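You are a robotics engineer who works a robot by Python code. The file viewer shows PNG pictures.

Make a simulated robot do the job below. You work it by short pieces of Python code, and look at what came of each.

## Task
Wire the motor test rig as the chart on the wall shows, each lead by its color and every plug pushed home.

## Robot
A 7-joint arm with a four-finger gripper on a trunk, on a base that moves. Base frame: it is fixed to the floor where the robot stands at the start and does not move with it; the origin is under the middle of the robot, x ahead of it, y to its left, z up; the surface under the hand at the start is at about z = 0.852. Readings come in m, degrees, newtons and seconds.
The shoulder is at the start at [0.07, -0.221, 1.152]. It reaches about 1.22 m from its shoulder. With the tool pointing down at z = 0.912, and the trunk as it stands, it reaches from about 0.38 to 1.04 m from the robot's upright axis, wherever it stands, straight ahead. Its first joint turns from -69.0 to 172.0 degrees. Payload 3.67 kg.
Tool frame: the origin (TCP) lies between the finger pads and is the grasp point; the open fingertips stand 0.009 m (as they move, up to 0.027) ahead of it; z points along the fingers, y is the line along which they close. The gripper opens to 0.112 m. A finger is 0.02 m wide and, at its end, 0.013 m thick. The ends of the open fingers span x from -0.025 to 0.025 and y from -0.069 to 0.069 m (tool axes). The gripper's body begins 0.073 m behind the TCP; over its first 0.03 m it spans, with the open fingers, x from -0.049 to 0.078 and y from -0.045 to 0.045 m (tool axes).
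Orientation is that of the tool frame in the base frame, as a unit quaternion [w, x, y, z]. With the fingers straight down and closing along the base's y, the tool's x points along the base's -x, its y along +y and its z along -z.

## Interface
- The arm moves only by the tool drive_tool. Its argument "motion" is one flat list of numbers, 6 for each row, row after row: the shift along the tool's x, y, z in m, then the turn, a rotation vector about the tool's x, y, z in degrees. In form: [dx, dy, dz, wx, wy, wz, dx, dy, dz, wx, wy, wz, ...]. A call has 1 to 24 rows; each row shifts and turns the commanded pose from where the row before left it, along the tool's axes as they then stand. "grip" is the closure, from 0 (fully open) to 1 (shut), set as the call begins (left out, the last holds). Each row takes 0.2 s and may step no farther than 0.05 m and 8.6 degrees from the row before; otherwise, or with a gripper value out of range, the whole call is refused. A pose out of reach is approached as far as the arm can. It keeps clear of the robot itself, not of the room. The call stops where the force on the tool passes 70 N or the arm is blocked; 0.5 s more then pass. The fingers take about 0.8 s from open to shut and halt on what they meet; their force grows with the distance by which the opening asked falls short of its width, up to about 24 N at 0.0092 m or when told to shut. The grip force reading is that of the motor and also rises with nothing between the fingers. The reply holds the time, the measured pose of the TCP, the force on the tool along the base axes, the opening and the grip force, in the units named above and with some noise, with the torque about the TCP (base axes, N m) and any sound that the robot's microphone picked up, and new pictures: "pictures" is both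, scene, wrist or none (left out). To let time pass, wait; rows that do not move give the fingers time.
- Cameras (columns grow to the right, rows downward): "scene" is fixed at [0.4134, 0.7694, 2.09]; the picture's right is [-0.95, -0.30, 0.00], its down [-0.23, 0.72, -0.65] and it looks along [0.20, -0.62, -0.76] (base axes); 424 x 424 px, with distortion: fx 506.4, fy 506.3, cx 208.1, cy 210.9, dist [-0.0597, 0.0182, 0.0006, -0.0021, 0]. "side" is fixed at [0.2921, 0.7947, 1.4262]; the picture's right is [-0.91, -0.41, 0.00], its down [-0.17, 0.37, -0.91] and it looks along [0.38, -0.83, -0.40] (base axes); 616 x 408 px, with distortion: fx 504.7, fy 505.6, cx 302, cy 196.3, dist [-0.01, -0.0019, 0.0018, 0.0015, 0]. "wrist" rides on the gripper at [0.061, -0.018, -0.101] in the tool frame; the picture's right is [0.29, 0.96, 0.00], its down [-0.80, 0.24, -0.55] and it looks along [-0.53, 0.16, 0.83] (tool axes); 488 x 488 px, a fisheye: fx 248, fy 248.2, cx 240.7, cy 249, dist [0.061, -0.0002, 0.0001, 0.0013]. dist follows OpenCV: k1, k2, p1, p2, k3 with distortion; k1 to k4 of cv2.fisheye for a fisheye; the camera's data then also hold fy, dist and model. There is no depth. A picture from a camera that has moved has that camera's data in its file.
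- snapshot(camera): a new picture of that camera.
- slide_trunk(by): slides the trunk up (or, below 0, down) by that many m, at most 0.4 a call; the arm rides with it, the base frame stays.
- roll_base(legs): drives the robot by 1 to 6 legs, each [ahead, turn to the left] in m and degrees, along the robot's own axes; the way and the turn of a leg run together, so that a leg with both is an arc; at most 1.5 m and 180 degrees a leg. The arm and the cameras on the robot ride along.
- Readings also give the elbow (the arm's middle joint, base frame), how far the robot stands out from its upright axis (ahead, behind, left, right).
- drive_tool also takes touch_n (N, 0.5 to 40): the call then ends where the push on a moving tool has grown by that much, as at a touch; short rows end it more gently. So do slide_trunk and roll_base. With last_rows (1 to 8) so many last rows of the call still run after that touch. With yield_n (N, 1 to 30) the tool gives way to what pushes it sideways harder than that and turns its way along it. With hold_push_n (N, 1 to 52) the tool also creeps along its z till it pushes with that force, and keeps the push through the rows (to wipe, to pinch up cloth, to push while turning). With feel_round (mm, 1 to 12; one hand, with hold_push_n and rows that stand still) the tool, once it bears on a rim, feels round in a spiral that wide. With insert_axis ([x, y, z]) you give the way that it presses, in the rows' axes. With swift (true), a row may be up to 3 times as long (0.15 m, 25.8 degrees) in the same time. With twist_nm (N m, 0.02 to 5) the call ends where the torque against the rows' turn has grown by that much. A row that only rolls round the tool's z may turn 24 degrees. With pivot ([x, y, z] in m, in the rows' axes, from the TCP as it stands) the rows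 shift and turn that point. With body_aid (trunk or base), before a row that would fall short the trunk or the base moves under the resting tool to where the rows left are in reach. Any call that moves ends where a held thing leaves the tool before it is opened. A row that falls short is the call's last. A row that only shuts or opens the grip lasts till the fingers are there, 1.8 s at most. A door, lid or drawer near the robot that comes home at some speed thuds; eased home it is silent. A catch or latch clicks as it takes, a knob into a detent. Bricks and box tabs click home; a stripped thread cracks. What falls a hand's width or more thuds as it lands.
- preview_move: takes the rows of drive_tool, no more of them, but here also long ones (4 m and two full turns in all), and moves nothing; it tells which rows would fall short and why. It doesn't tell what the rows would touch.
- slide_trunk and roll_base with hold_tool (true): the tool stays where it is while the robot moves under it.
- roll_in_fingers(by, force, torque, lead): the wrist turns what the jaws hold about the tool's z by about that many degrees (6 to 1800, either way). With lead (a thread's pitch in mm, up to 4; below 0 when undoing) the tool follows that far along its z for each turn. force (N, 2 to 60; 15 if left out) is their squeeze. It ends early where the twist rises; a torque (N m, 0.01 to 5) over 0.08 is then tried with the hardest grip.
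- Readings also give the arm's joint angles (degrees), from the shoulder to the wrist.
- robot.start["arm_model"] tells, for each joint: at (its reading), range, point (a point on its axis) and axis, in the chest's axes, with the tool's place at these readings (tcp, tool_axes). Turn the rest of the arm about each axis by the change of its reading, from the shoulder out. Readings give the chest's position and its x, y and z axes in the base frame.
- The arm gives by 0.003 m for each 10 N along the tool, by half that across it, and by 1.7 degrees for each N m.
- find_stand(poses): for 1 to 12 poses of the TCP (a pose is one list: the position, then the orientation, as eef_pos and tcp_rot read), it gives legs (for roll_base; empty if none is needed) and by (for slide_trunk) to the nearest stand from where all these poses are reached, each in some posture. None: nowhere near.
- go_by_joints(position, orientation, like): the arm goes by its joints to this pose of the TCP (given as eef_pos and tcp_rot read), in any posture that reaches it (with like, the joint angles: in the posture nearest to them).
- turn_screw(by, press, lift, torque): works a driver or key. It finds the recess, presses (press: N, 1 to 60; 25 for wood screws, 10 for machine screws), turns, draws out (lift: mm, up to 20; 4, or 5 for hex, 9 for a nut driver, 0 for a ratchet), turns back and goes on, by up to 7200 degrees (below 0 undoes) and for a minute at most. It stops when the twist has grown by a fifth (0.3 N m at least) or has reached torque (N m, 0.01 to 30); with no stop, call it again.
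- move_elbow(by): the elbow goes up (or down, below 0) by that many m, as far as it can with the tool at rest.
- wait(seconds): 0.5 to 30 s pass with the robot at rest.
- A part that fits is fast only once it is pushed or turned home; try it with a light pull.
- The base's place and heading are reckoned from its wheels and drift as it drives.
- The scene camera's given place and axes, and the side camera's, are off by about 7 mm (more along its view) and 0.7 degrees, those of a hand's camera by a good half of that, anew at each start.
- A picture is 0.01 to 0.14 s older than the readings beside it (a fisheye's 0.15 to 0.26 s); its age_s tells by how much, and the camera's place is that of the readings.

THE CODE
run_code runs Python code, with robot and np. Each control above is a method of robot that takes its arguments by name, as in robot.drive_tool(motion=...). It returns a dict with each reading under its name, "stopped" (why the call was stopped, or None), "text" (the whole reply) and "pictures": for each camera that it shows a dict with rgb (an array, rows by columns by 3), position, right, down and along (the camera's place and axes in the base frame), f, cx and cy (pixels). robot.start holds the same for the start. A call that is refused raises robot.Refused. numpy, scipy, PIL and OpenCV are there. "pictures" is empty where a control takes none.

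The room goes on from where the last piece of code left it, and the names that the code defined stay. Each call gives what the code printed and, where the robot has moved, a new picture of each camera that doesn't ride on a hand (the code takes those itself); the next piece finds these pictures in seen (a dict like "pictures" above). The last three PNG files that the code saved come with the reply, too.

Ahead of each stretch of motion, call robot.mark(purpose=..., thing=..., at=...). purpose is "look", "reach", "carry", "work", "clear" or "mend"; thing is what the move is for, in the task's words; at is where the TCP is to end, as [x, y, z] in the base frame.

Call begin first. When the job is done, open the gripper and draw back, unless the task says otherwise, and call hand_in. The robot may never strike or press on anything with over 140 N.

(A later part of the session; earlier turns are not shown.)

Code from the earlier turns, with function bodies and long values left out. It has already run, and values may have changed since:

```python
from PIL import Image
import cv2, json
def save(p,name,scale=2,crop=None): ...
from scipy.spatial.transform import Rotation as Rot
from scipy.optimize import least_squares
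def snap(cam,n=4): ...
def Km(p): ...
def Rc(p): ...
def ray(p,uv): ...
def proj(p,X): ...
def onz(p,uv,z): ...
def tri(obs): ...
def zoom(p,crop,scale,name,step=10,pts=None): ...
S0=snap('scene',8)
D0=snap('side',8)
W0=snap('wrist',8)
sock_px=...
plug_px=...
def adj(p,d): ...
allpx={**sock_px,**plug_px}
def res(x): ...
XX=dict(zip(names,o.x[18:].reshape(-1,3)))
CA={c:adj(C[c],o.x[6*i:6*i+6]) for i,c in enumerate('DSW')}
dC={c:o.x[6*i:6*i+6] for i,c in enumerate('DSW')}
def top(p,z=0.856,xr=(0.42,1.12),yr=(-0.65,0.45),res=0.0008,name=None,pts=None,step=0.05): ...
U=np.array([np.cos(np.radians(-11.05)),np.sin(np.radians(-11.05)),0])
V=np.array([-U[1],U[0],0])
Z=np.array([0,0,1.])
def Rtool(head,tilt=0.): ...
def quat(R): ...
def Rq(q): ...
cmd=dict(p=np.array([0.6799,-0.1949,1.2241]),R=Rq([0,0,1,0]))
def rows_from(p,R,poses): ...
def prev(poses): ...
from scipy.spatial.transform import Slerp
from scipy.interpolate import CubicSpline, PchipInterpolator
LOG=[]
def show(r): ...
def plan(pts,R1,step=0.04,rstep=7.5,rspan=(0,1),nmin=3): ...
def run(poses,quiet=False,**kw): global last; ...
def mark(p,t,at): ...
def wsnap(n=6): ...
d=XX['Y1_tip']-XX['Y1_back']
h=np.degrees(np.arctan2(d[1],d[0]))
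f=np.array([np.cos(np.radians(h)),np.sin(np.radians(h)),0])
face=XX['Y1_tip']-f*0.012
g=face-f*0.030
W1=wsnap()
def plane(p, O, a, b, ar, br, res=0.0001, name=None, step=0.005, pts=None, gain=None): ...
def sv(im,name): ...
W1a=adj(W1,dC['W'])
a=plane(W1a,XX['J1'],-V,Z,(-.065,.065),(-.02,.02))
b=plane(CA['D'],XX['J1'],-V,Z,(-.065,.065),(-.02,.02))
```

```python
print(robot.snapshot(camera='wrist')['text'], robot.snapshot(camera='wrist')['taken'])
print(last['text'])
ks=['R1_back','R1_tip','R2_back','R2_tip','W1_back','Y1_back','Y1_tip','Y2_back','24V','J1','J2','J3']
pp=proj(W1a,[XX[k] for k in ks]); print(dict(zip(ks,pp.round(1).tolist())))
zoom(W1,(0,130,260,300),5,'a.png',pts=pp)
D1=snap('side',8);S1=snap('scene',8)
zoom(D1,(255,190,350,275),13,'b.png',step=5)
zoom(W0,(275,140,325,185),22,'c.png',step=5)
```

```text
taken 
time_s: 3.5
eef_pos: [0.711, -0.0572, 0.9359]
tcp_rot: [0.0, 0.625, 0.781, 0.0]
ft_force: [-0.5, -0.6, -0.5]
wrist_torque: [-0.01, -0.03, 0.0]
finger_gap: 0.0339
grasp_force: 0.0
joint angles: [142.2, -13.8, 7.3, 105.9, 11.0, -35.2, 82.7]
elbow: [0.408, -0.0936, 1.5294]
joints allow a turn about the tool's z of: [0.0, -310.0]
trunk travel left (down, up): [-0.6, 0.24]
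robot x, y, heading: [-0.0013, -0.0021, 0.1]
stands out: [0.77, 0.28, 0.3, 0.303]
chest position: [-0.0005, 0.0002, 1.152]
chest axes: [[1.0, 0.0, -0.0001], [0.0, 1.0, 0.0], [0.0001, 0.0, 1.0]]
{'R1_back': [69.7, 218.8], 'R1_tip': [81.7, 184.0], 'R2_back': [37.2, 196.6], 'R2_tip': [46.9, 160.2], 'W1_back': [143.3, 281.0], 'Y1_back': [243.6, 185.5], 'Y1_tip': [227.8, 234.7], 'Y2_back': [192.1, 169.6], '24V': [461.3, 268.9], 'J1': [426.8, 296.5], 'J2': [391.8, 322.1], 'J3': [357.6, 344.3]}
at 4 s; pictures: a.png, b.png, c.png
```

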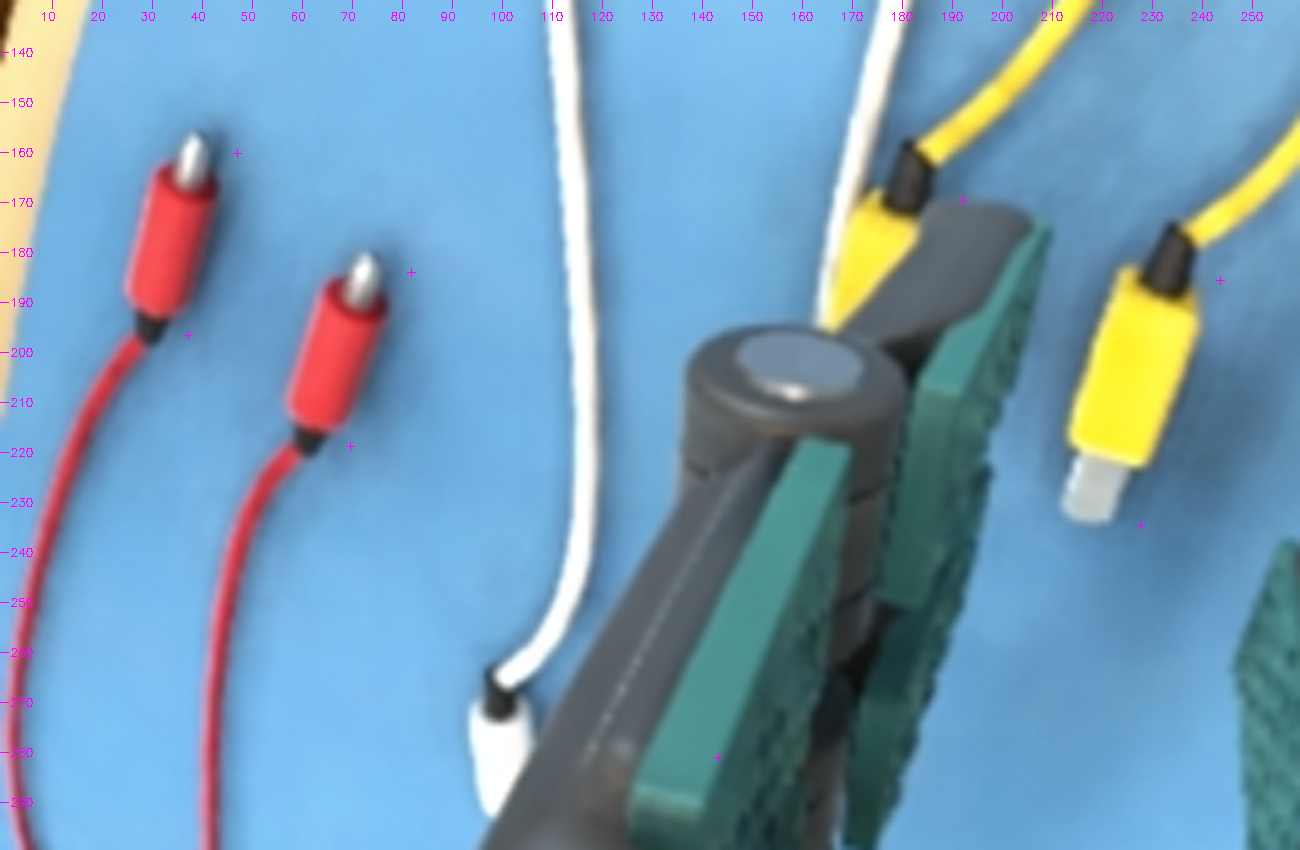

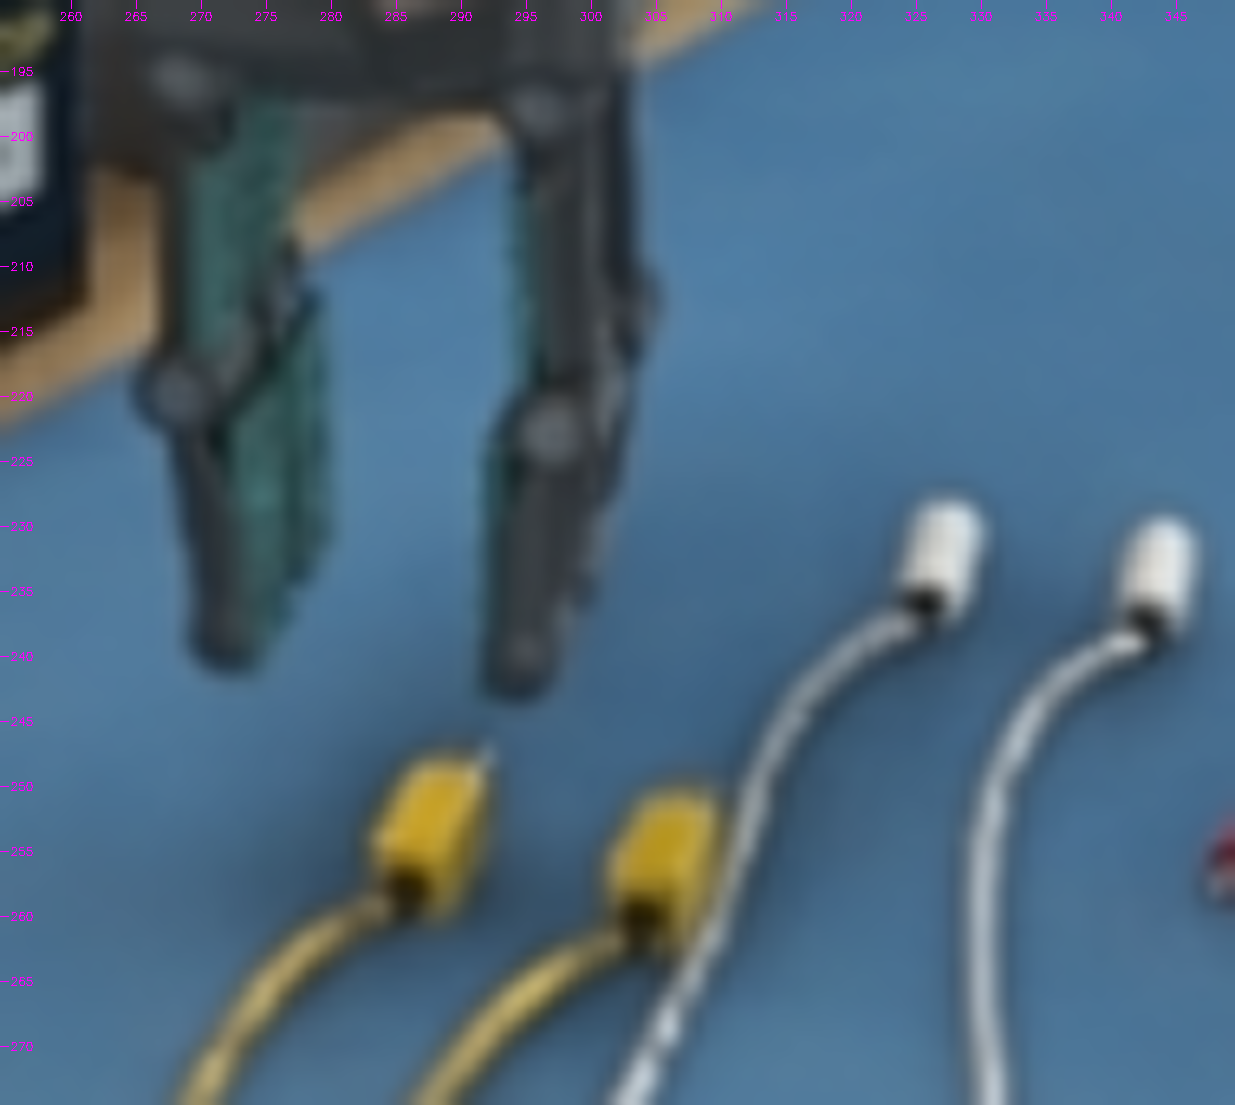

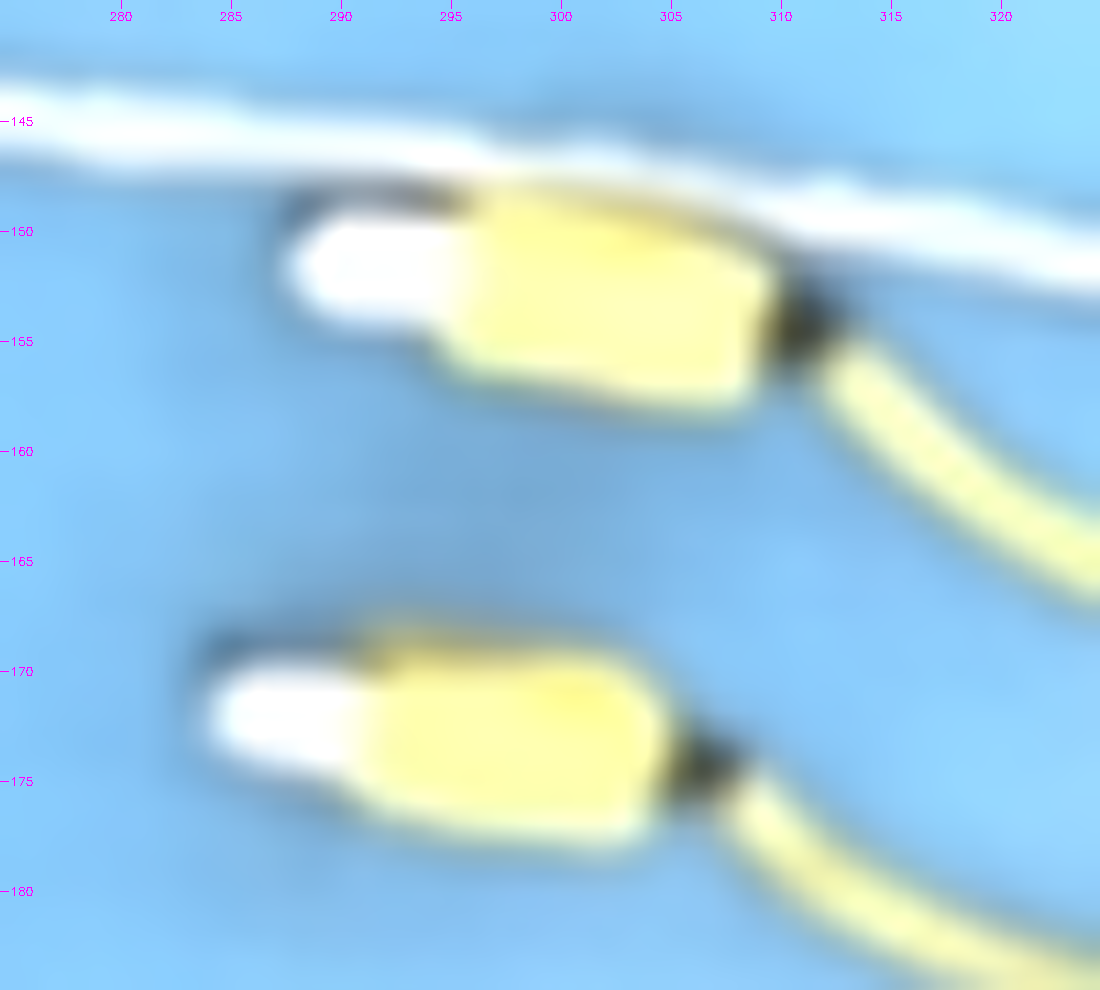

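```python
a=zoom(W1,(160,160,320,330),7,'a.png')
b=zoom(W0,(50,150,150,310),7,None); c=zoom(W0,(295,215,405,375),7,None)
sv(np.hstack([b,c]),'b.png')
zoom(W1,(120,0,340,120),6,'c.png')
```

```text
at 4 s; pictures: a.png, b.png, c.png
```

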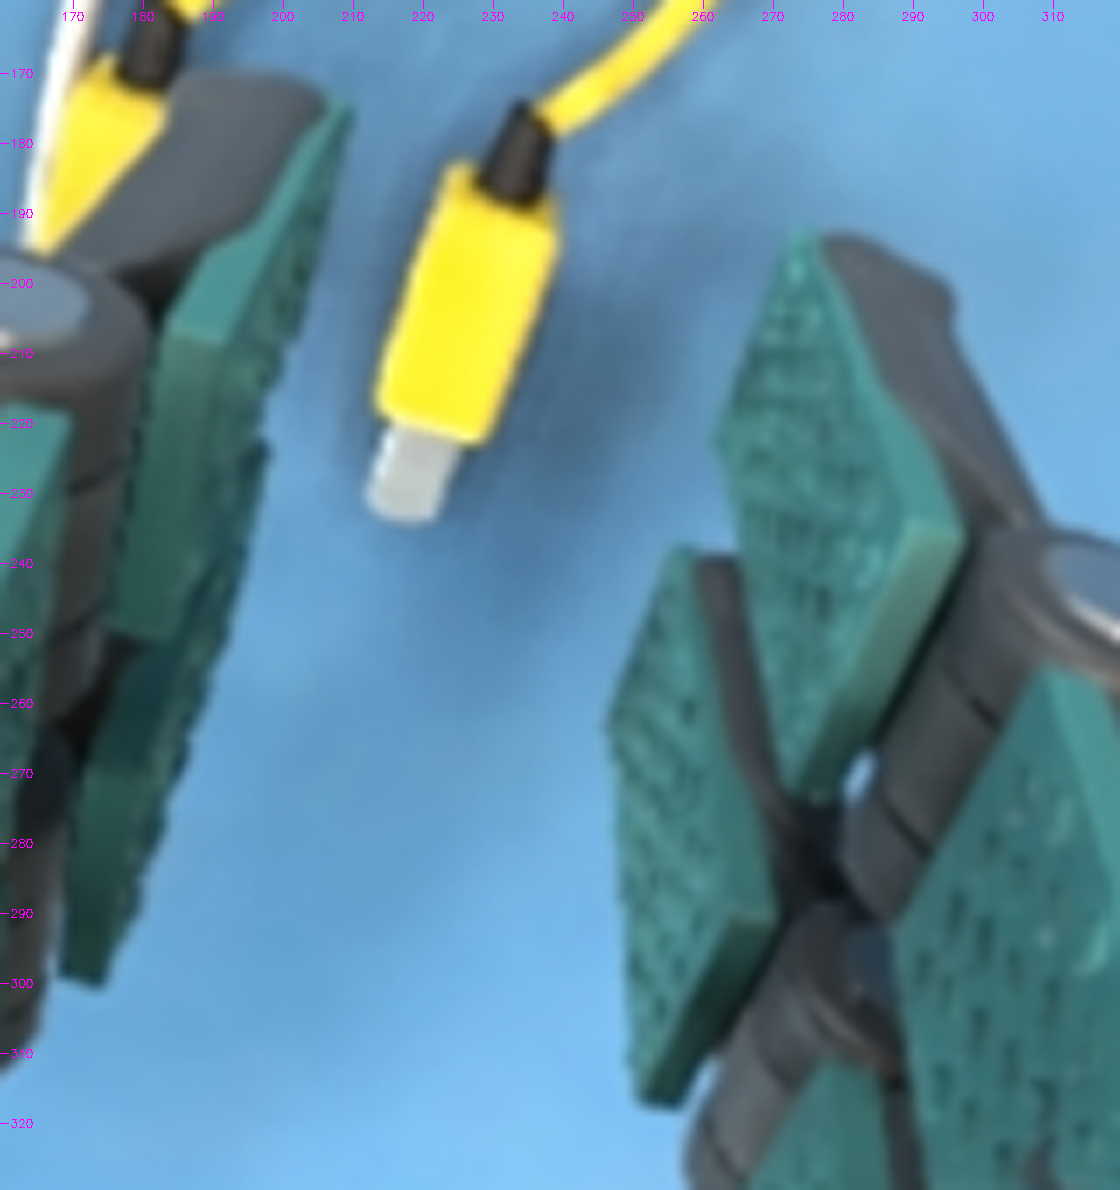

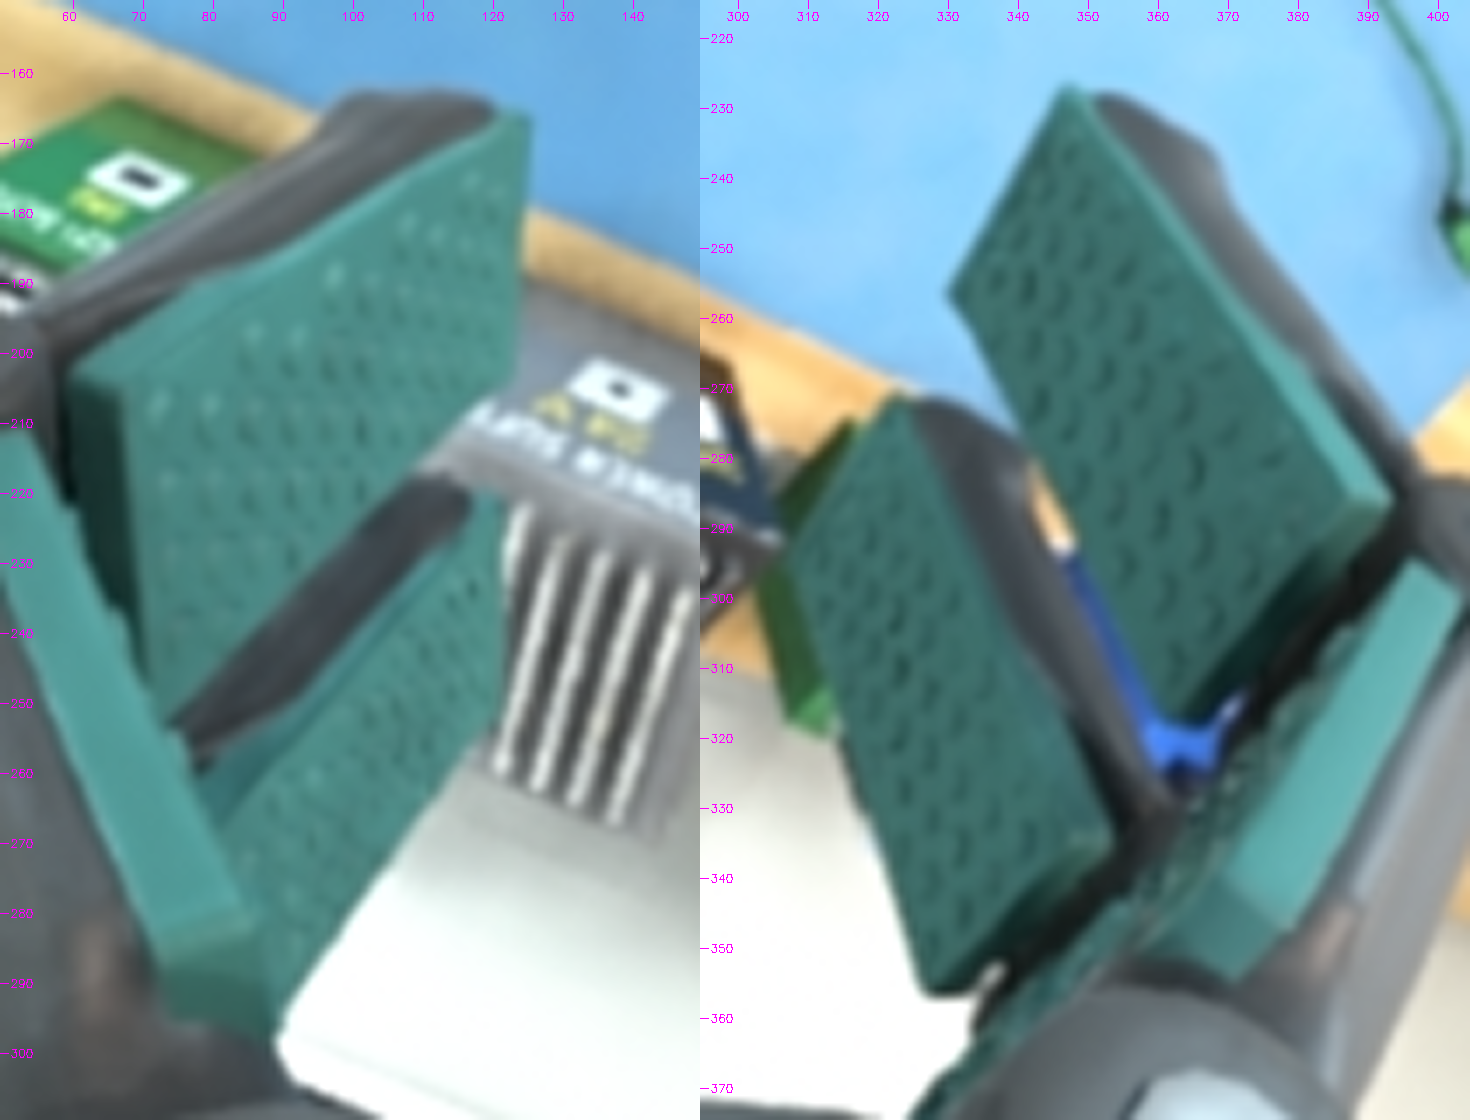

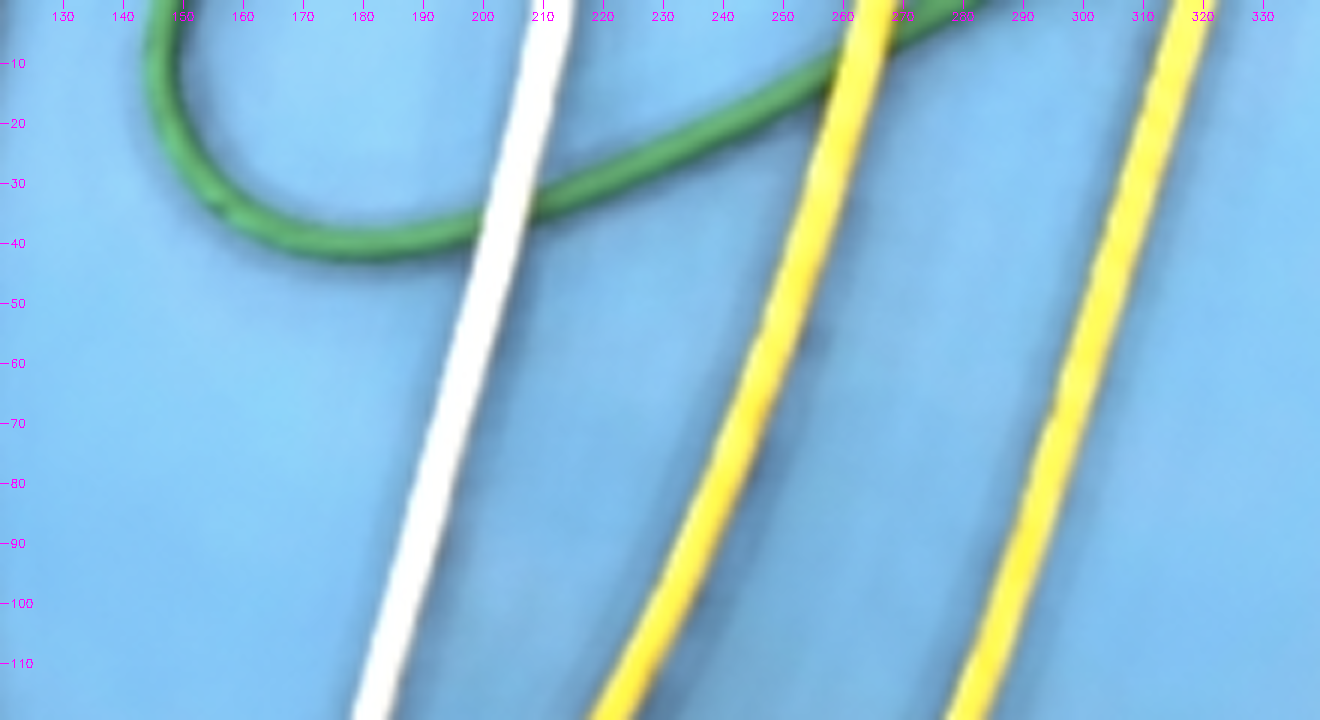

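```python
Rm0=Rq([0,0,1,0]).T@Rc(W0); tm0=np.array([0.061,-0.0183,-0.101])
def view(p,r):
    Rt=Rc(p)@Rm0.T; pa=p['position']-Rt@tm0; pb=np.array(r['eef_pos'])
    return dict(p=p,R=Rt,pa=pa,pb=pb,t=(pa+pb)/2)
VW={'W':view(W0,robot.start),'W1':view(W1,last)}
for k,v in VW.items(): print(k,v['pa'],v['pb'])
def wcam(Rt,t,dm):
    q=dict(W0); R=Rt@Rm0@Rot.from_rotvec(dm[3:]).as_matrix(); q['position']=t+Rt@(tm0+dm[:3]); q['right'],q['down'],q['along']=R.T; return q
obs={k:dict(v) for k,v in allpx.items()}
for k,u in {'24V':(460.3,267),'J1':(424.8,296),'J2':(388.5,322.3),'R1_back':(61.7,216.5),'R2_back':(29.8,194.3),'R1_tip':(73.2,181.5),'R2_tip':(39,157.5),'W2_back':(99.6,267.8),'Y1_back':(233.3,182),'Y2_back':(181.3,165),'Y1_tip':(217,231.5)}.items(): obs[k]['W1']=u
obs['xGW']=dict(D=(296.7,288.6),S=(204.2,282.3),W=(354,157),W1=(204.3,35))
obs['xGY']=dict(D=(277.6,294.8),S=(192.6,289.8),W=(362.4,174),W1=(263,7))
# pad corners: (view, side, x, tip(1)/top(0), px)
pads=[('W1',1,.025,1,(273.3,192.2)),('W1',1,.005,1,(261.5,222.3)),('W1',1,-.005,1,(255.7,237.5)),('W1',1,-.025,1,(246,263.5)),
('W1',1,.025,0,(289.8,235)),('W1',1,.005,0,(272,274.5)),('W1',1,-.005,0,(263,290.5)),('W1',1,-.025,0,(250.5,317.3)),
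('W1',-1,.025,1,(210.3,174.5)),('W1',-1,-.005,1,(198.3,222.5)),('W1',-1,.025,0,(191,208.5)),('W1',-1,.005,0,(182.7,251.3)),('W1',-1,-.025,0,(174.3,301)),
('W',-1,.025,1,(125.6,166)),('W',-1,.005,1,(123,204.5)),('W',-1,-.025,1,(121,251.5)),('W',-1,.025,0,(67,205)),
('W',1,.025,1,(346.3,226.5)),('W',1,.005,1,(329.5,256.3)),('W',1,-.005,1,(321,271)),('W',1,-.025,1,(306.5,296)),('W',1,.025,0,(386.5,286.5)),('W',1,.005,0,(360.5,318)),('W',1,-.025,0,(326.3,356.5))]
gaps={'W':.1122,'W1':.0339}
sockk=list(sock_px)
def solve(verbose=True):
    global XX,CA,dm,U,V,SOL,CW
    names=list(obs); vk=list(VW); gk=list(gaps)
    X0=np.array([XX.get(k,np.array([.66,.05,.856])) for k in names])
    def unpack(x):
        i=18; dv=x[i:i+3*len(vk)].reshape(-1,3); i+=3*len(vk); g=x[i:i+3+2*len(gk)]; i+=len(g); s=x[i:i+3]; i+=3
        cs={'D':adj(D0,x[:6]),'S':adj(S0,x[6:12])}
        for j,k in enumerate(vk): cs[k]=wcam(VW[k]['R'],VW[k]['t']+dv[j],x[12:18])
        return cs,dv,g,s,x[i:].reshape(-1,3)
    def res(x,rep=False):
        cs,dv,g,s,X=unpack(x); r=[]; Uu=np.array([np.cos(s[0]),np.sin(s[0]),0])
        for c in cs:
            ii=[i for i,k in enumerate(names) if c in obs[k]]
            if not ii: continue
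            e=proj(cs[c],X[ii])-np.array([obs[names[i]][c] for i in ii]); w=np.array([1.2 if 'tip' in names[i] else(.25 if names[i] in sockk else .6) for i in ii])
            r+=list((e/w[:,None]).ravel())
            if rep: print(c,{names[i]:e[j].round(1).tolist() for j,i in enumerate(ii)})
        for k,Xk in zip(names,X):
            if k in plug_px: r.append((Xk[2]-0.860)/0.004)
            if k in sockk: r+=[(Xk@Uu-s[1])/.0003,(Xk[2]-s[2])/.0002]
        ct=wcam(np.eye(3),np.zeros(3),x[12:18]); E=[]
        Pp=[[xx+np.sign(xx)*(g[0] if abs(xx)>.01 else -g[0]),sd*(gaps[v]/2+g[3+2*gk.index(v)+1]+(0 if tip else g[2])),g[3+2*gk.index(v)]-(0 if tip else g[1])] for v,sd,xx,tip,u in pads]
        E=proj(ct,Pp)-np.array([p[4] for p in pads]); r+=list(E.ravel()/.7)
        if rep: print('pads',E.round(1).tolist())
        r+=[g[0]/.0007,g[2]/.001,(g[3]-.009)/.001]+list(g[4::2]/.0007)
        for i,sc in enumerate((1,1,.55)): r+=list(x[6*i:6*i+3]/(np.array([.005,.005,.007])*sc))+list(x[6*i+3:6*i+6]/(np.radians(.45)*sc))
        r+=list(dv.ravel()/.0005)
        return np.array(r)
    x0=np.r_[np.zeros(18+3*len(vk)),[0,.035,0],np.ravel([[.009 if k=='W' else .026,0] for k in gk]),[np.radians(-11),.906,.894],X0.ravel()]
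    o=least_squares(res,x0,x_scale=0.001,loss='soft_l1',f_scale=2); cs,dv,g,s,X=unpack(o.x)
    XX=dict(zip(names,X)); CA=cs; dm=o.x[12:18]; U=np.array([np.cos(s[0]),np.sin(s[0]),0]); V=np.array([-U[1],U[0],0]); SOL=o
    cov=np.linalg.pinv(o.jac.T@o.jac); sd=np.sqrt(np.diag(cov))
    if verbose: res(o.x,True)
    print('cost',o.cost,len(o.fun)); print(o.x[:18].reshape(3,6)); print('sd dm',sd[12:18]); print('dv',dv*1000); print('g',g); print('plane',np.degrees(s[0]),s[1:])
    for k in names:
        if verbose or k in sockk: print(k,XX[k],round(XX[k]@V,4))
solve()
```

```text
W [ 0.6815 -0.195   1.2239] [ 0.6799 -0.1949  1.2241]
W1 [ 0.7113 -0.0574  0.9371] [ 0.711  -0.0572  0.9359]
D {'home_sw': [-0.0, 0.1], 'elbow': [0.1, -0.0], '24V': [-0.1, 0.1], 'J1': [-0.0, -0.1], 'J2': [-0.0, -0.1], 'J3': [0.0, -0.0], 'HOME': [0.0, -0.0], 'ESTOP': [0.0, 0.1], 'psu': [0.2, -0.2], 'turret': [0.0, 0.0], 'R1_back': [-0.7, -0.2], 'R1_tip': [-0.2, 0.1], 'R2_back': [-0.9, 0.0], 'R2_tip': [-0.2, 0.1], 'W1_back': [-0.0, 0.1], 'W2_back': [-0.2, 0.8], 'Y1_back': [-0.4, -0.0], 'Y2_back': [-0.4, 0.5], 'G1_back': [-0.1, -0.2], 'G1_tip': [-0.3, -0.2], 'G2_back': [-0.0, -0.1], 'G2_tip': [-0.1, -0.0], 'xGW': [1.3, -0.4], 'xGY': [1.6, -0.2]}
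S {'home_sw': [-0.1, -0.3], 'elbow': [-0.1, 0.1], '24V': [-0.0, -0.1], 'J1': [-0.1, -0.2], 'J2': [-0.0, -0.1], 'J3': [-0.0, -0.0], 'HOME': [0.1, 0.0], 'ESTOP': [0.0, 0.2], 'psu': [-0.2, 0.3], 'R1_back': [0.0, 0.2], 'R1_tip': [0.1, 0.0], 'R2_back': [0.2, -0.0], 'R2_tip': [-0.1, 0.0], 'W1_back': [0.2, -0.1], 'W1_tip': [0.1, -0.9], 'W2_back': [0.0, 0.2], 'W2_tip': [0.1, -0.5], 'Y1_back': [0.3, -0.3], 'Y1_tip': [-0.1, -0.1], 'Y2_back': [0.2, -0.3], 'Y2_tip': [-0.2, 0.0], 'G1_back': [0.0, 0.2], 'G1_tip': [0.3, 0.4], 'G2_back': [0.2, 0.2], 'G2_tip': [0.7, 0.4], 'xGW': [0.6, -0.1], 'xGY': [0.4, 0.3]}
W {'24V': [0.3, -0.1], 'J1': [0.3, -0.0], 'J2': [0.1, -0.0], 'J3': [0.0, 0.0], 'HOME': [0.0, 0.1], 'ESTOP': [-0.1, 0.1], 'psu': [-0.0, 0.0], 'turret': [-0.0, 0.1], 'R1_back': [-0.4, -0.1], 'R1_tip': [-0.5, 0.4], 'R2_back': [-0.3, -0.2], 'R2_tip': [-0.2, 0.2], 'W1_back': [0.0, 0.1], 'W1_tip': [0.4, 0.1], 'W2_back': [0.2, 0.1], 'W2_tip': [0.2, 0.0], 'Y1_back': [-0.2, -0.0], 'Y1_tip': [0.0, -0.7], 'Y2_back': [0.1, 0.2], 'Y2_tip': [-0.0, -0.1], 'G1_back': [-0.1, -0.2], 'G1_tip': [-0.4, -0.3], 'G2_back': [-0.2, 0.1], 'G2_tip': [-0.5, 0.3], 'xGW': [-0.2, -0.5], 'xGY': [0.4, -0.7]}
W1 {'24V': [-0.0, 0.2], 'J1': [-0.1, -0.0], 'J2': [-0.1, -0.2], 'R1_back': [-0.2, -0.2], 'R1_tip': [-0.3, -0.1], 'R2_back': [-0.2, -0.1], 'R2_tip': [-0.3, -0.0], 'W2_back': [-0.2, 0.4], 'Y1_back': [-0.0, -0.1], 'Y1_tip': [0.3, 0.0], 'Y2_back': [-0.1, 0.0], 'xGW': [0.6, -0.1], 'xGY': [0.6, 0.2]}
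pads [[-0.2, 0.1], [-0.0, 0.6], [0.0, 0.4], [-0.0, -0.3], [-0.1, -0.2], [-0.0, -1.6], [0.6, -0.2], [-0.3, 0.4], [-0.3, -0.1], [-0.1, 0.6], [0.5, 0.2], [0.1, 0.1], [-0.5, 0.2], [0.1, 0.4], [-0.2, -1.0], [0.2, -0.3], [-0.0, -0.1], [-0.3, 0.7], [-0.1, 0.4], [-0.0, 0.0], [-0.0, -1.2], [0.6, -1.5], [-0.1, 0.7], [-0.3, 1.0]]
cost 42.630745385319614 293
[[ 0.0012  0.0034  0.0068 -0.0007  0.0022 -0.0042]
 [ 0.0053 -0.0033 -0.0045 -0.0102  0.0077  0.0015]
 [ 0.0041  0.0062  0.0018 -0.0009 -0.0061  0.0002]]
sd dm [0.0004 0.0003 0.0009 0.0017 0.0017 0.0015]
dv [[-0.2238  0.2931  0.1417]
 [ 0.2735 -0.2458 -0.1392]]
g [-0.0002  0.0445  0.0017  0.0089  0.0002  0.0268  0.0005]
plane -11.168134439124135 [0.9006 0.8943]
home_sw [0.9659 0.2429 0.8943] 0.4254
elbow [0.9418 0.1202 0.8943] 0.3003
24V [0.9186 0.0035 0.8942] 0.1814
J1 [ 0.9102 -0.0397  0.8943] 0.1374
J2 [ 0.9017 -0.0831  0.8943] 0.0932
J3 [ 0.893  -0.1263  0.8943] 0.0491
HOME [ 0.8845 -0.1695  0.8943] 0.005
ESTOP [ 0.8759 -0.2129  0.8943] -0.0392
psu [ 0.8489 -0.3499  0.8943] -0.1789
turret [ 0.8179 -0.5065  0.8943] -0.3385
R1_back [ 0.5815 -0.1488  0.859 ] -0.0334
R1_tip [ 0.588  -0.1087  0.8597] 0.0072
R2_back [ 0.5423 -0.1424  0.8587] -0.0347
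R2_tip [ 0.549  -0.1023  0.859 ] 0.0059
W1_back [ 0.6679 -0.1801  0.8607] -0.0473
W1_tip [ 0.6798 -0.2234  0.8582] -0.0875
W2_back [ 0.6297 -0.19    0.8583] -0.0644
W2_tip [ 0.64   -0.2334  0.8591] -0.1051
Y1_back [ 0.7078 -0.0497  0.8613] 0.0883
Y1_tip [ 0.7164 -0.0929  0.861 ] 0.0476
Y2_back [ 0.6687 -0.0561  0.8615] 0.0745
Y2_tip [ 0.6781 -0.0997  0.8602] 0.0335
G1_back [0.7821 0.2604 0.8602] 0.4069
G1_tip [0.8044 0.2958 0.8611] 0.446
G2_back [0.7477 0.2812 0.8609] 0.4207
G2_tip [0.7703 0.3163 0.8613] 0.4595
xGW [0.642  0.0314 0.8529] 0.1551
xGY [0.6659 0.0664 0.8531] 0.1941
at 4 s; pictures: none, as the robot has not moved
```

```python
def hv(h): return np.array([np.cos(np.radians(h)),np.sin(np.radians(h)),0])
def cam(k,p): q=dict(CA[k]); q['rgb']=p['rgb']; return q
def boxedges(O,A,x0,x1,w,h):
    c=np.array([[x,y,z] for x in(x0,x1) for y in(-w/2,w/2) for z in(-h/2,h/2)]); P=O+c@A.T
    return [(P[i],P[j]) for i in range(8) for j in range(i+1,8) if bin(i^j).count('1')==1]
def overlay(p,edges,crop,scale,name=None):
    im=zoom(p,crop,scale,None)
    for a,b in edges:
        uv=(proj(p,np.linspace(a,b,5))-crop[:2]+.5)*scale; cv2.polylines(im,[np.round(uv).astype(np.int32)],False,(255,0,0),1)
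    if name: sv(im,name)
    return im
def frame(h): f=hv(h); return np.stack([f,np.cross(Z,f),Z],1)
c1=cam('W1',W1)
f=hv(-78.5); l=np.cross(Z,f)
ims=[plane(c1,np.r_[XX['Y1_back'][:2],z],-l,f,(-.02,.02),(-.015,.055),res=.0001) for z in(0.868,0.866,0.86)]
sv(np.hstack(ims),'a.png')
cd=cam('D',D0); out=[]
for w,h,w2,h2 in((.012,.016,.008,.012),(.016,.012,.012,.008)):
    E=[]
    for k in('G1','G2'):
        d=XX[k+'_tip']-XX[k+'_back']; hh=np.degrees(np.arctan2(d[1],d[0])); O=XX[k+'_tip']-hv(hh)*.011
        E+=boxedges(O,frame(hh),-.026,0,w,h)+boxedges(O,frame(hh),0,.012,w2,h2)
    out.append(overlay(cd,E,(135,325,185,368),16))
sv(np.hstack(out),'b.png')
cs=cam('S',S0); out=[]
for w,h,w2,h2 in((.012,.016,.008,.012),(.016,.012,.012,.008)):
    E=[]
    for k in('G1','G2'):
        d=XX[k+'_tip']-XX[k+'_back']; hh=np.degrees(np.arctan2(d[1],d[0])); O=XX[k+'_tip']-hv(hh)*.011
        E+=boxedges(O,frame(hh),-.026,0,w,h)+boxedges(O,frame(hh),0,.012,w2,h2)
    out.append(overlay(cs,E,(108,330,144,364),20))
sv(np.hstack(out),'c.png')
```

```text
at 4 s; pictures: a.png, b.png, c.png
```

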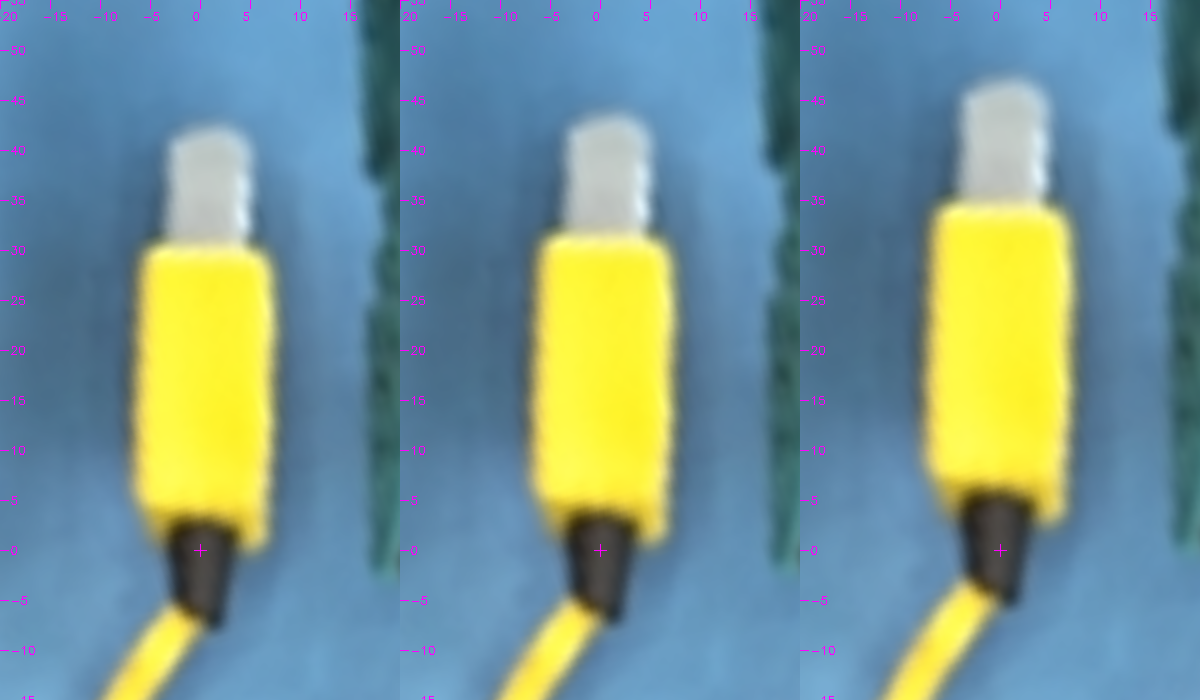

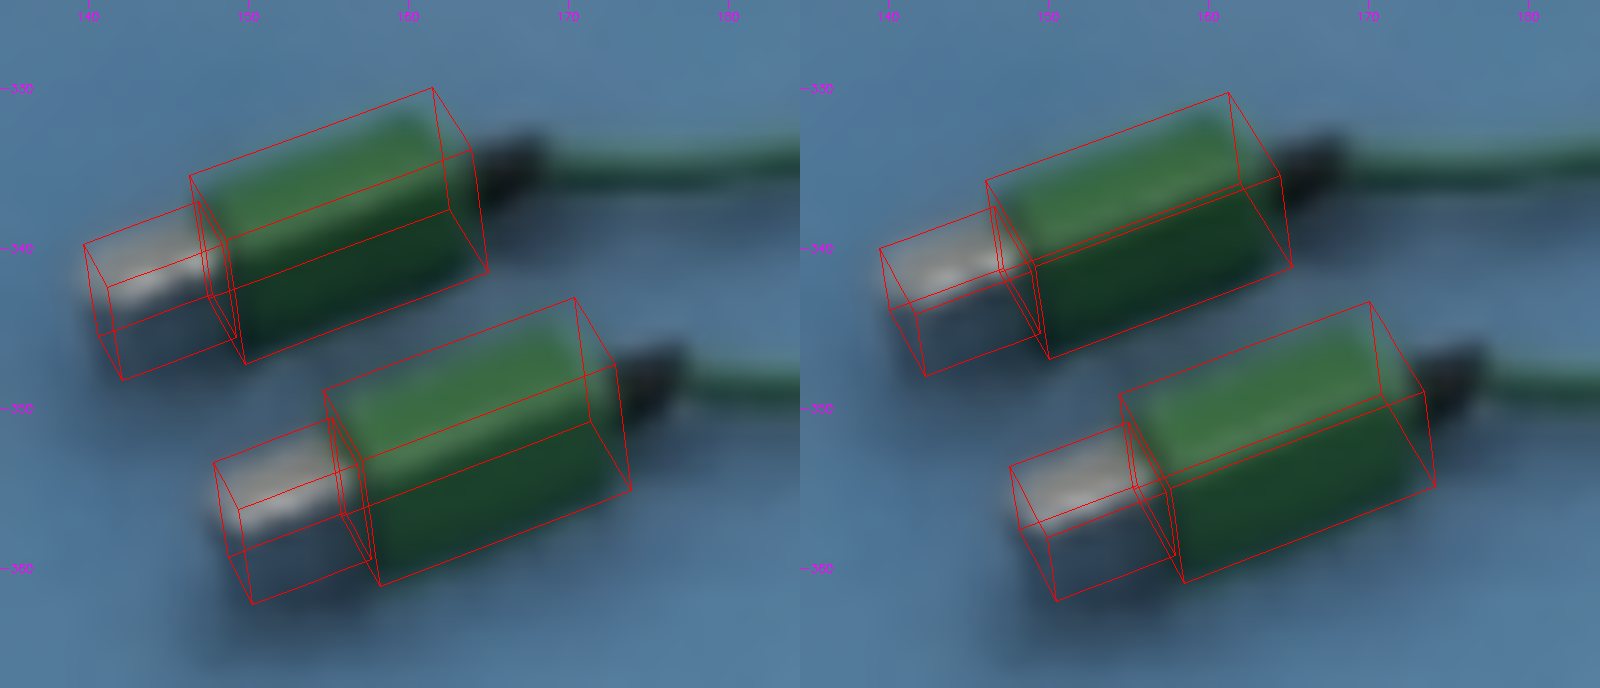

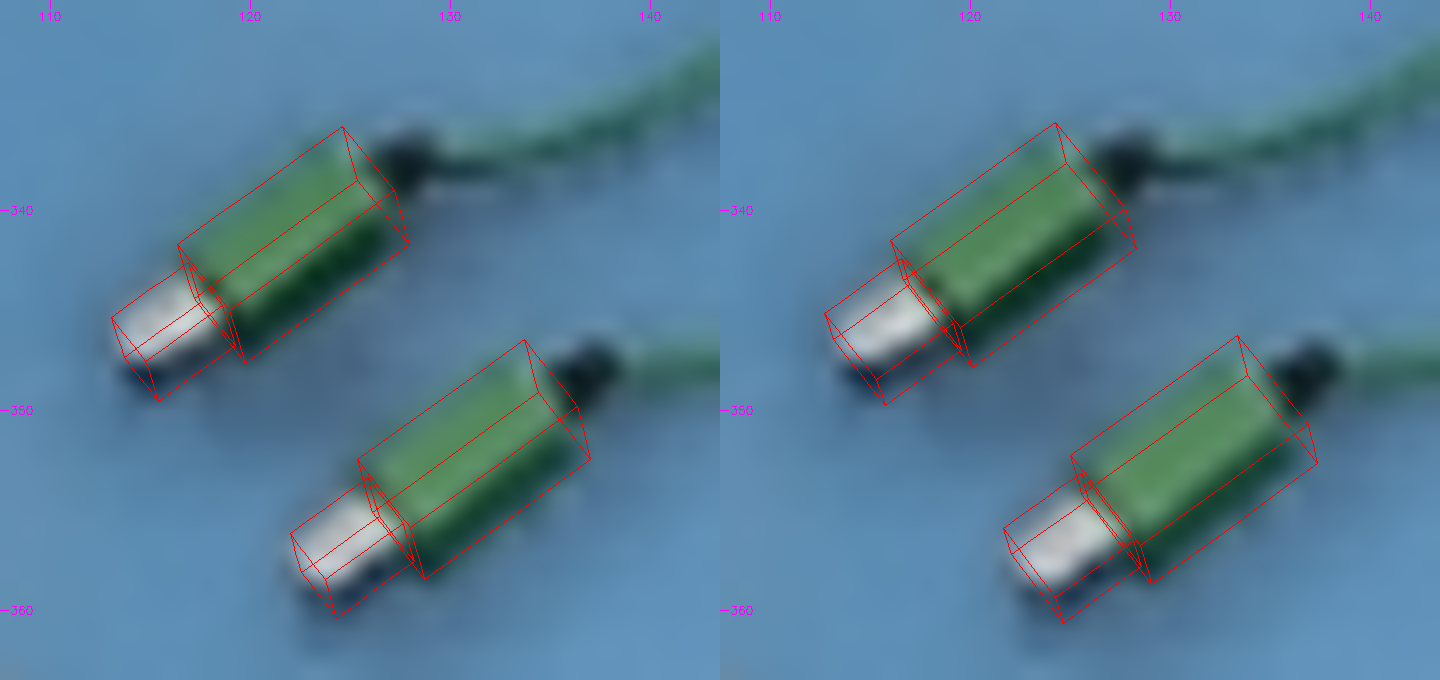

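```python
W1=wsnap(25); c1=cam('W1',W1)
a=plane(c1,XX['J1'],-V,Z,(-.062,.062),(-.017,.017))
b=np.clip((a.astype(float)-15)*4,0,255).astype(np.uint8); c=np.clip((a.astype(float)-190)*4,0,255).astype(np.uint8)
sv(np.vstack([a,b,c]),'a.png')
D1=snap('side',30); cd=cam('D',D1)
z=zoom(D1,(135,325,185,368),20,None); sv(np.clip((z.astype(float)-15)*2,0,255).astype(np.uint8),'b.png')
a=np.hstack([plane(cd,XX[k],-V,Z,(-.02,.02),(-.02,.02)) for k in('home_sw','elbow','turret')]); cw=cam('W',W0)
b=np.hstack([plane(cw,XX[k],-V,Z,(-.02,.02),(-.02,.02)) for k in('HOME','psu','turret')])
sv(np.vstack([a,b]),'c.png')
```

```text
at 4 s; pictures: a.png, b.png, c.png
```

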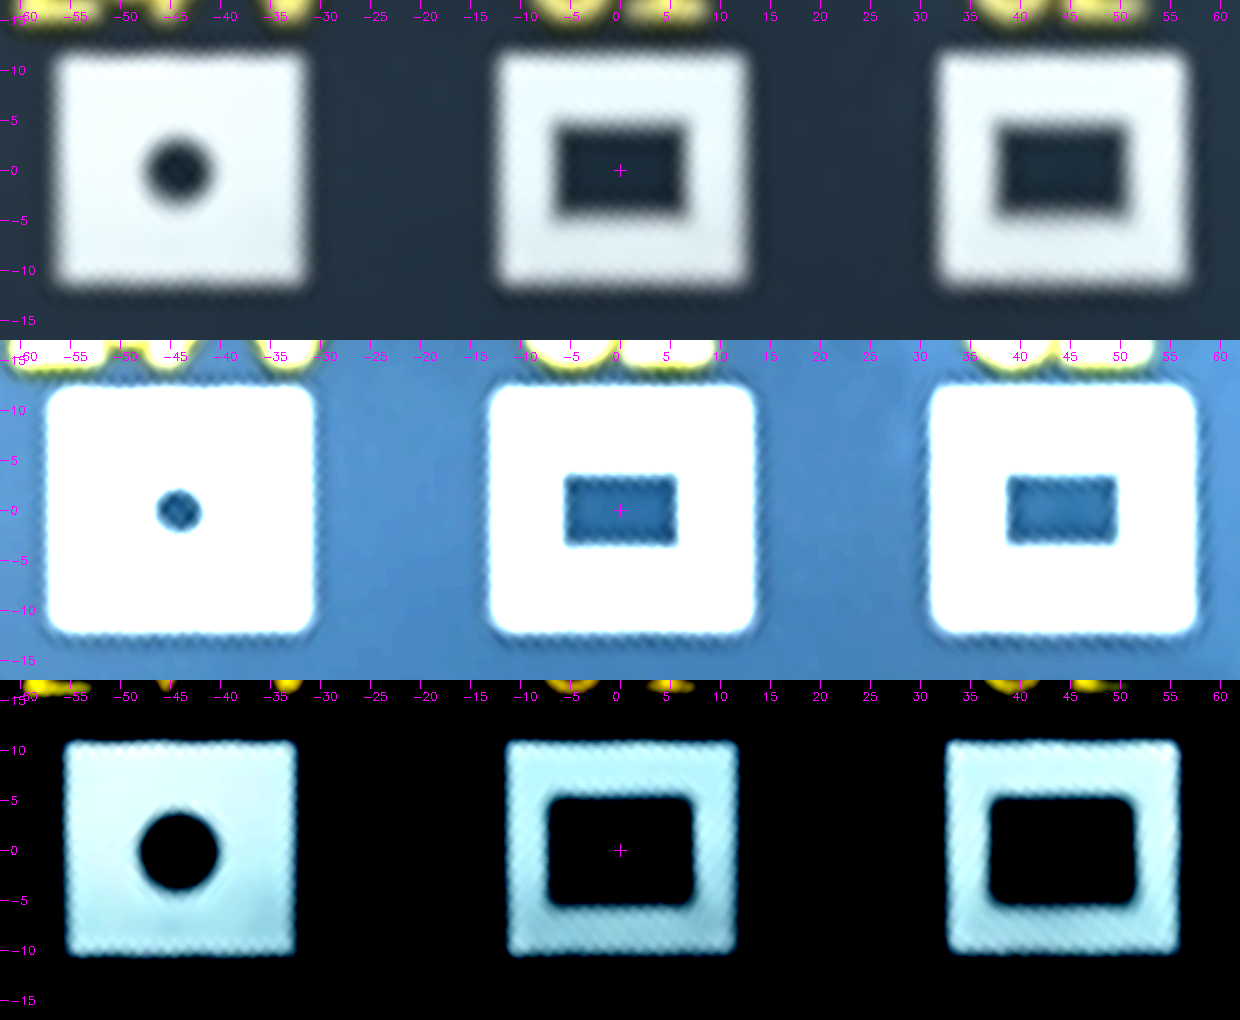

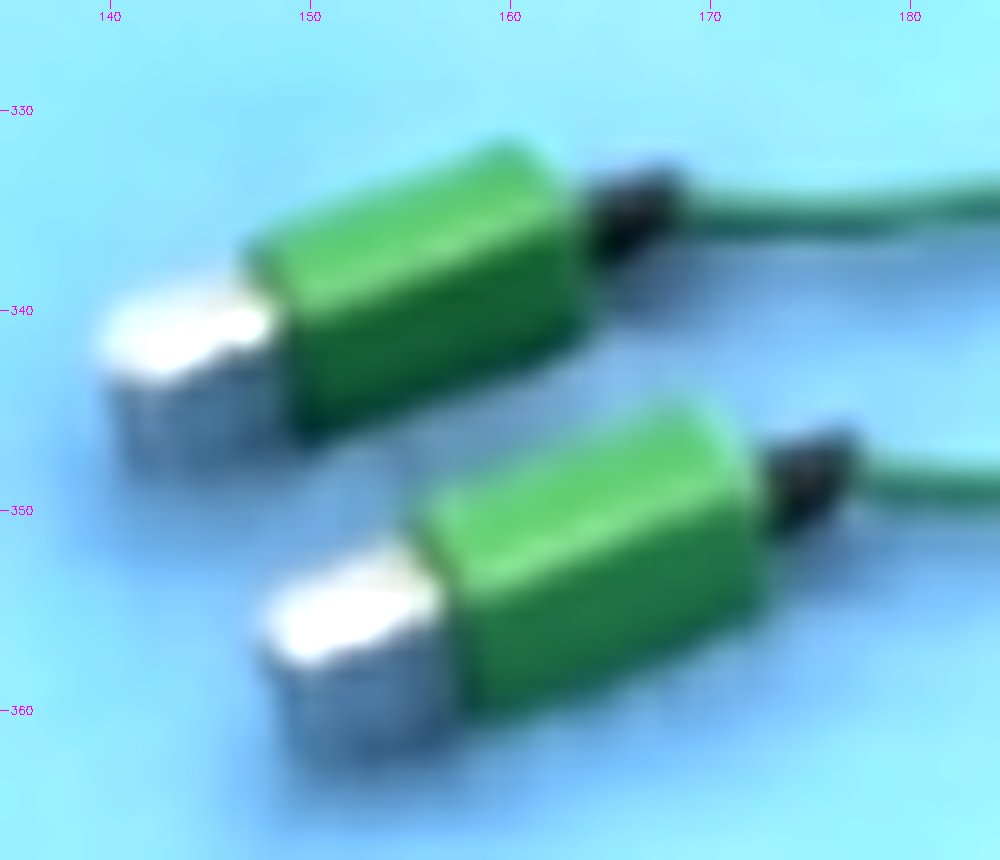

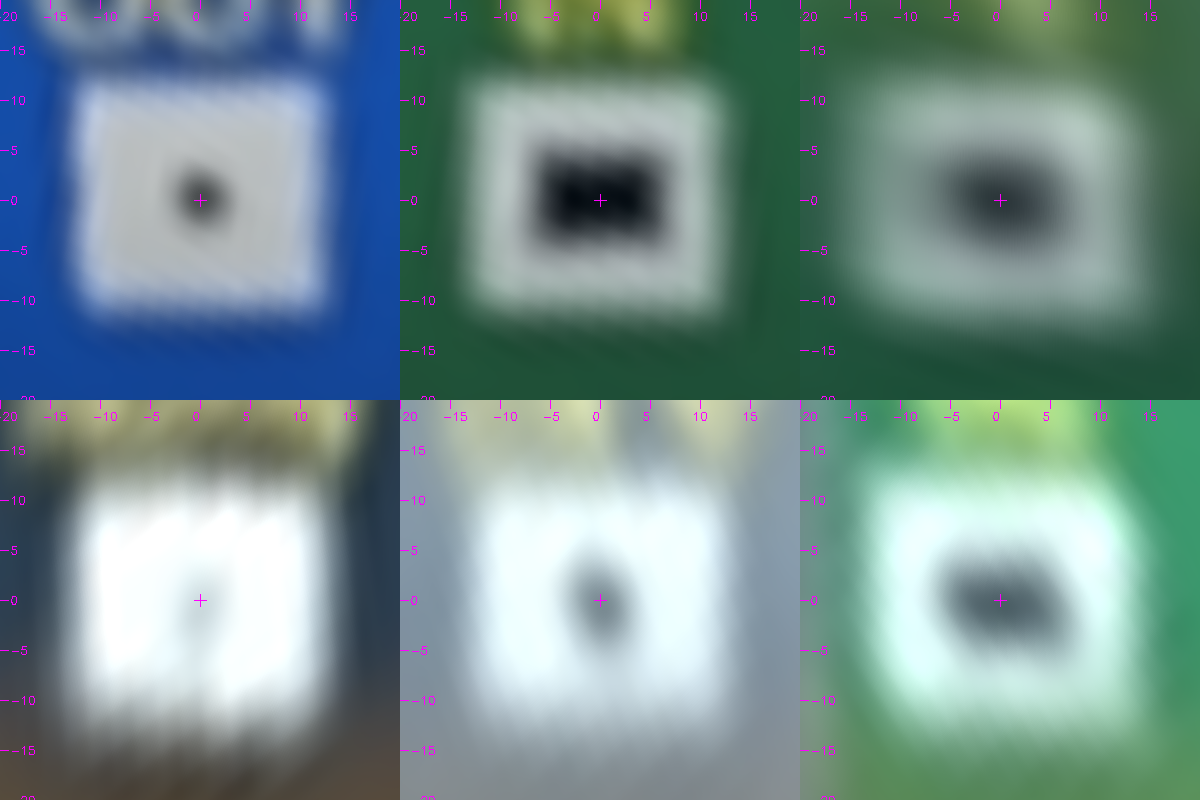

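```python
f0=hv(-78.5); l0=np.cross(Z,f0); h=-79.7; f=hv(h)
face=XX['Y1_back']+f0*.0305-l0*.0007; g=face-f*.0295; g[2]=0.882; print(face,g)
r=run(plan([g+Z*.02,g],Rtool(h),step=.02,rspan=(0,.6)))
W2=wsnap(); r2=last
r=run([(cmd['p'],cmd['R'])],grip=1.0)
W3=wsnap(); r3=last
sv(np.hstack([zoom(W2,(150,150,320,330),4,None),zoom(W3,(150,150,320,330),4,None)]),'a.png')
```

```text
[ 0.7132 -0.0798  0.8613] [ 0.708  -0.0507  0.882 ]
t 4.7 pos [0.7075, -0.0504, 0.8826] F [-0.8, 1.1, 1.8] T [0.0, 0.08, -0.01] gap 0.0339 gf 0.3 stop None
   err mm [-0.5  0.3  0.6] deg [0.15 0.18 0.32] J [137.8, -15.1, 7.0, 105.8, 12.7, -31.0, 83.9]
   > joints allow a turn about the tool's z of: [0.0, -320.0]
t 5.2 pos [0.7079, -0.0507, 0.8823] F [-1.8, -0.7, 1.5] T [-0.04, 0.01, -0.04] gap 0.0135 gf 24.2 stop None
   err mm [-0.1  0.   0.3] deg [ 0.13  0.34 -0.23] J [137.7, -15.2, 6.9, 105.8, 12.9, -31.0, 84.2]
   > mean force: [-0.58, -0.44, 2.42]
   > joints allow a turn about the tool's z of: [0.0, -320.0]
at 5 s; pictures: scene, side, a.png
```

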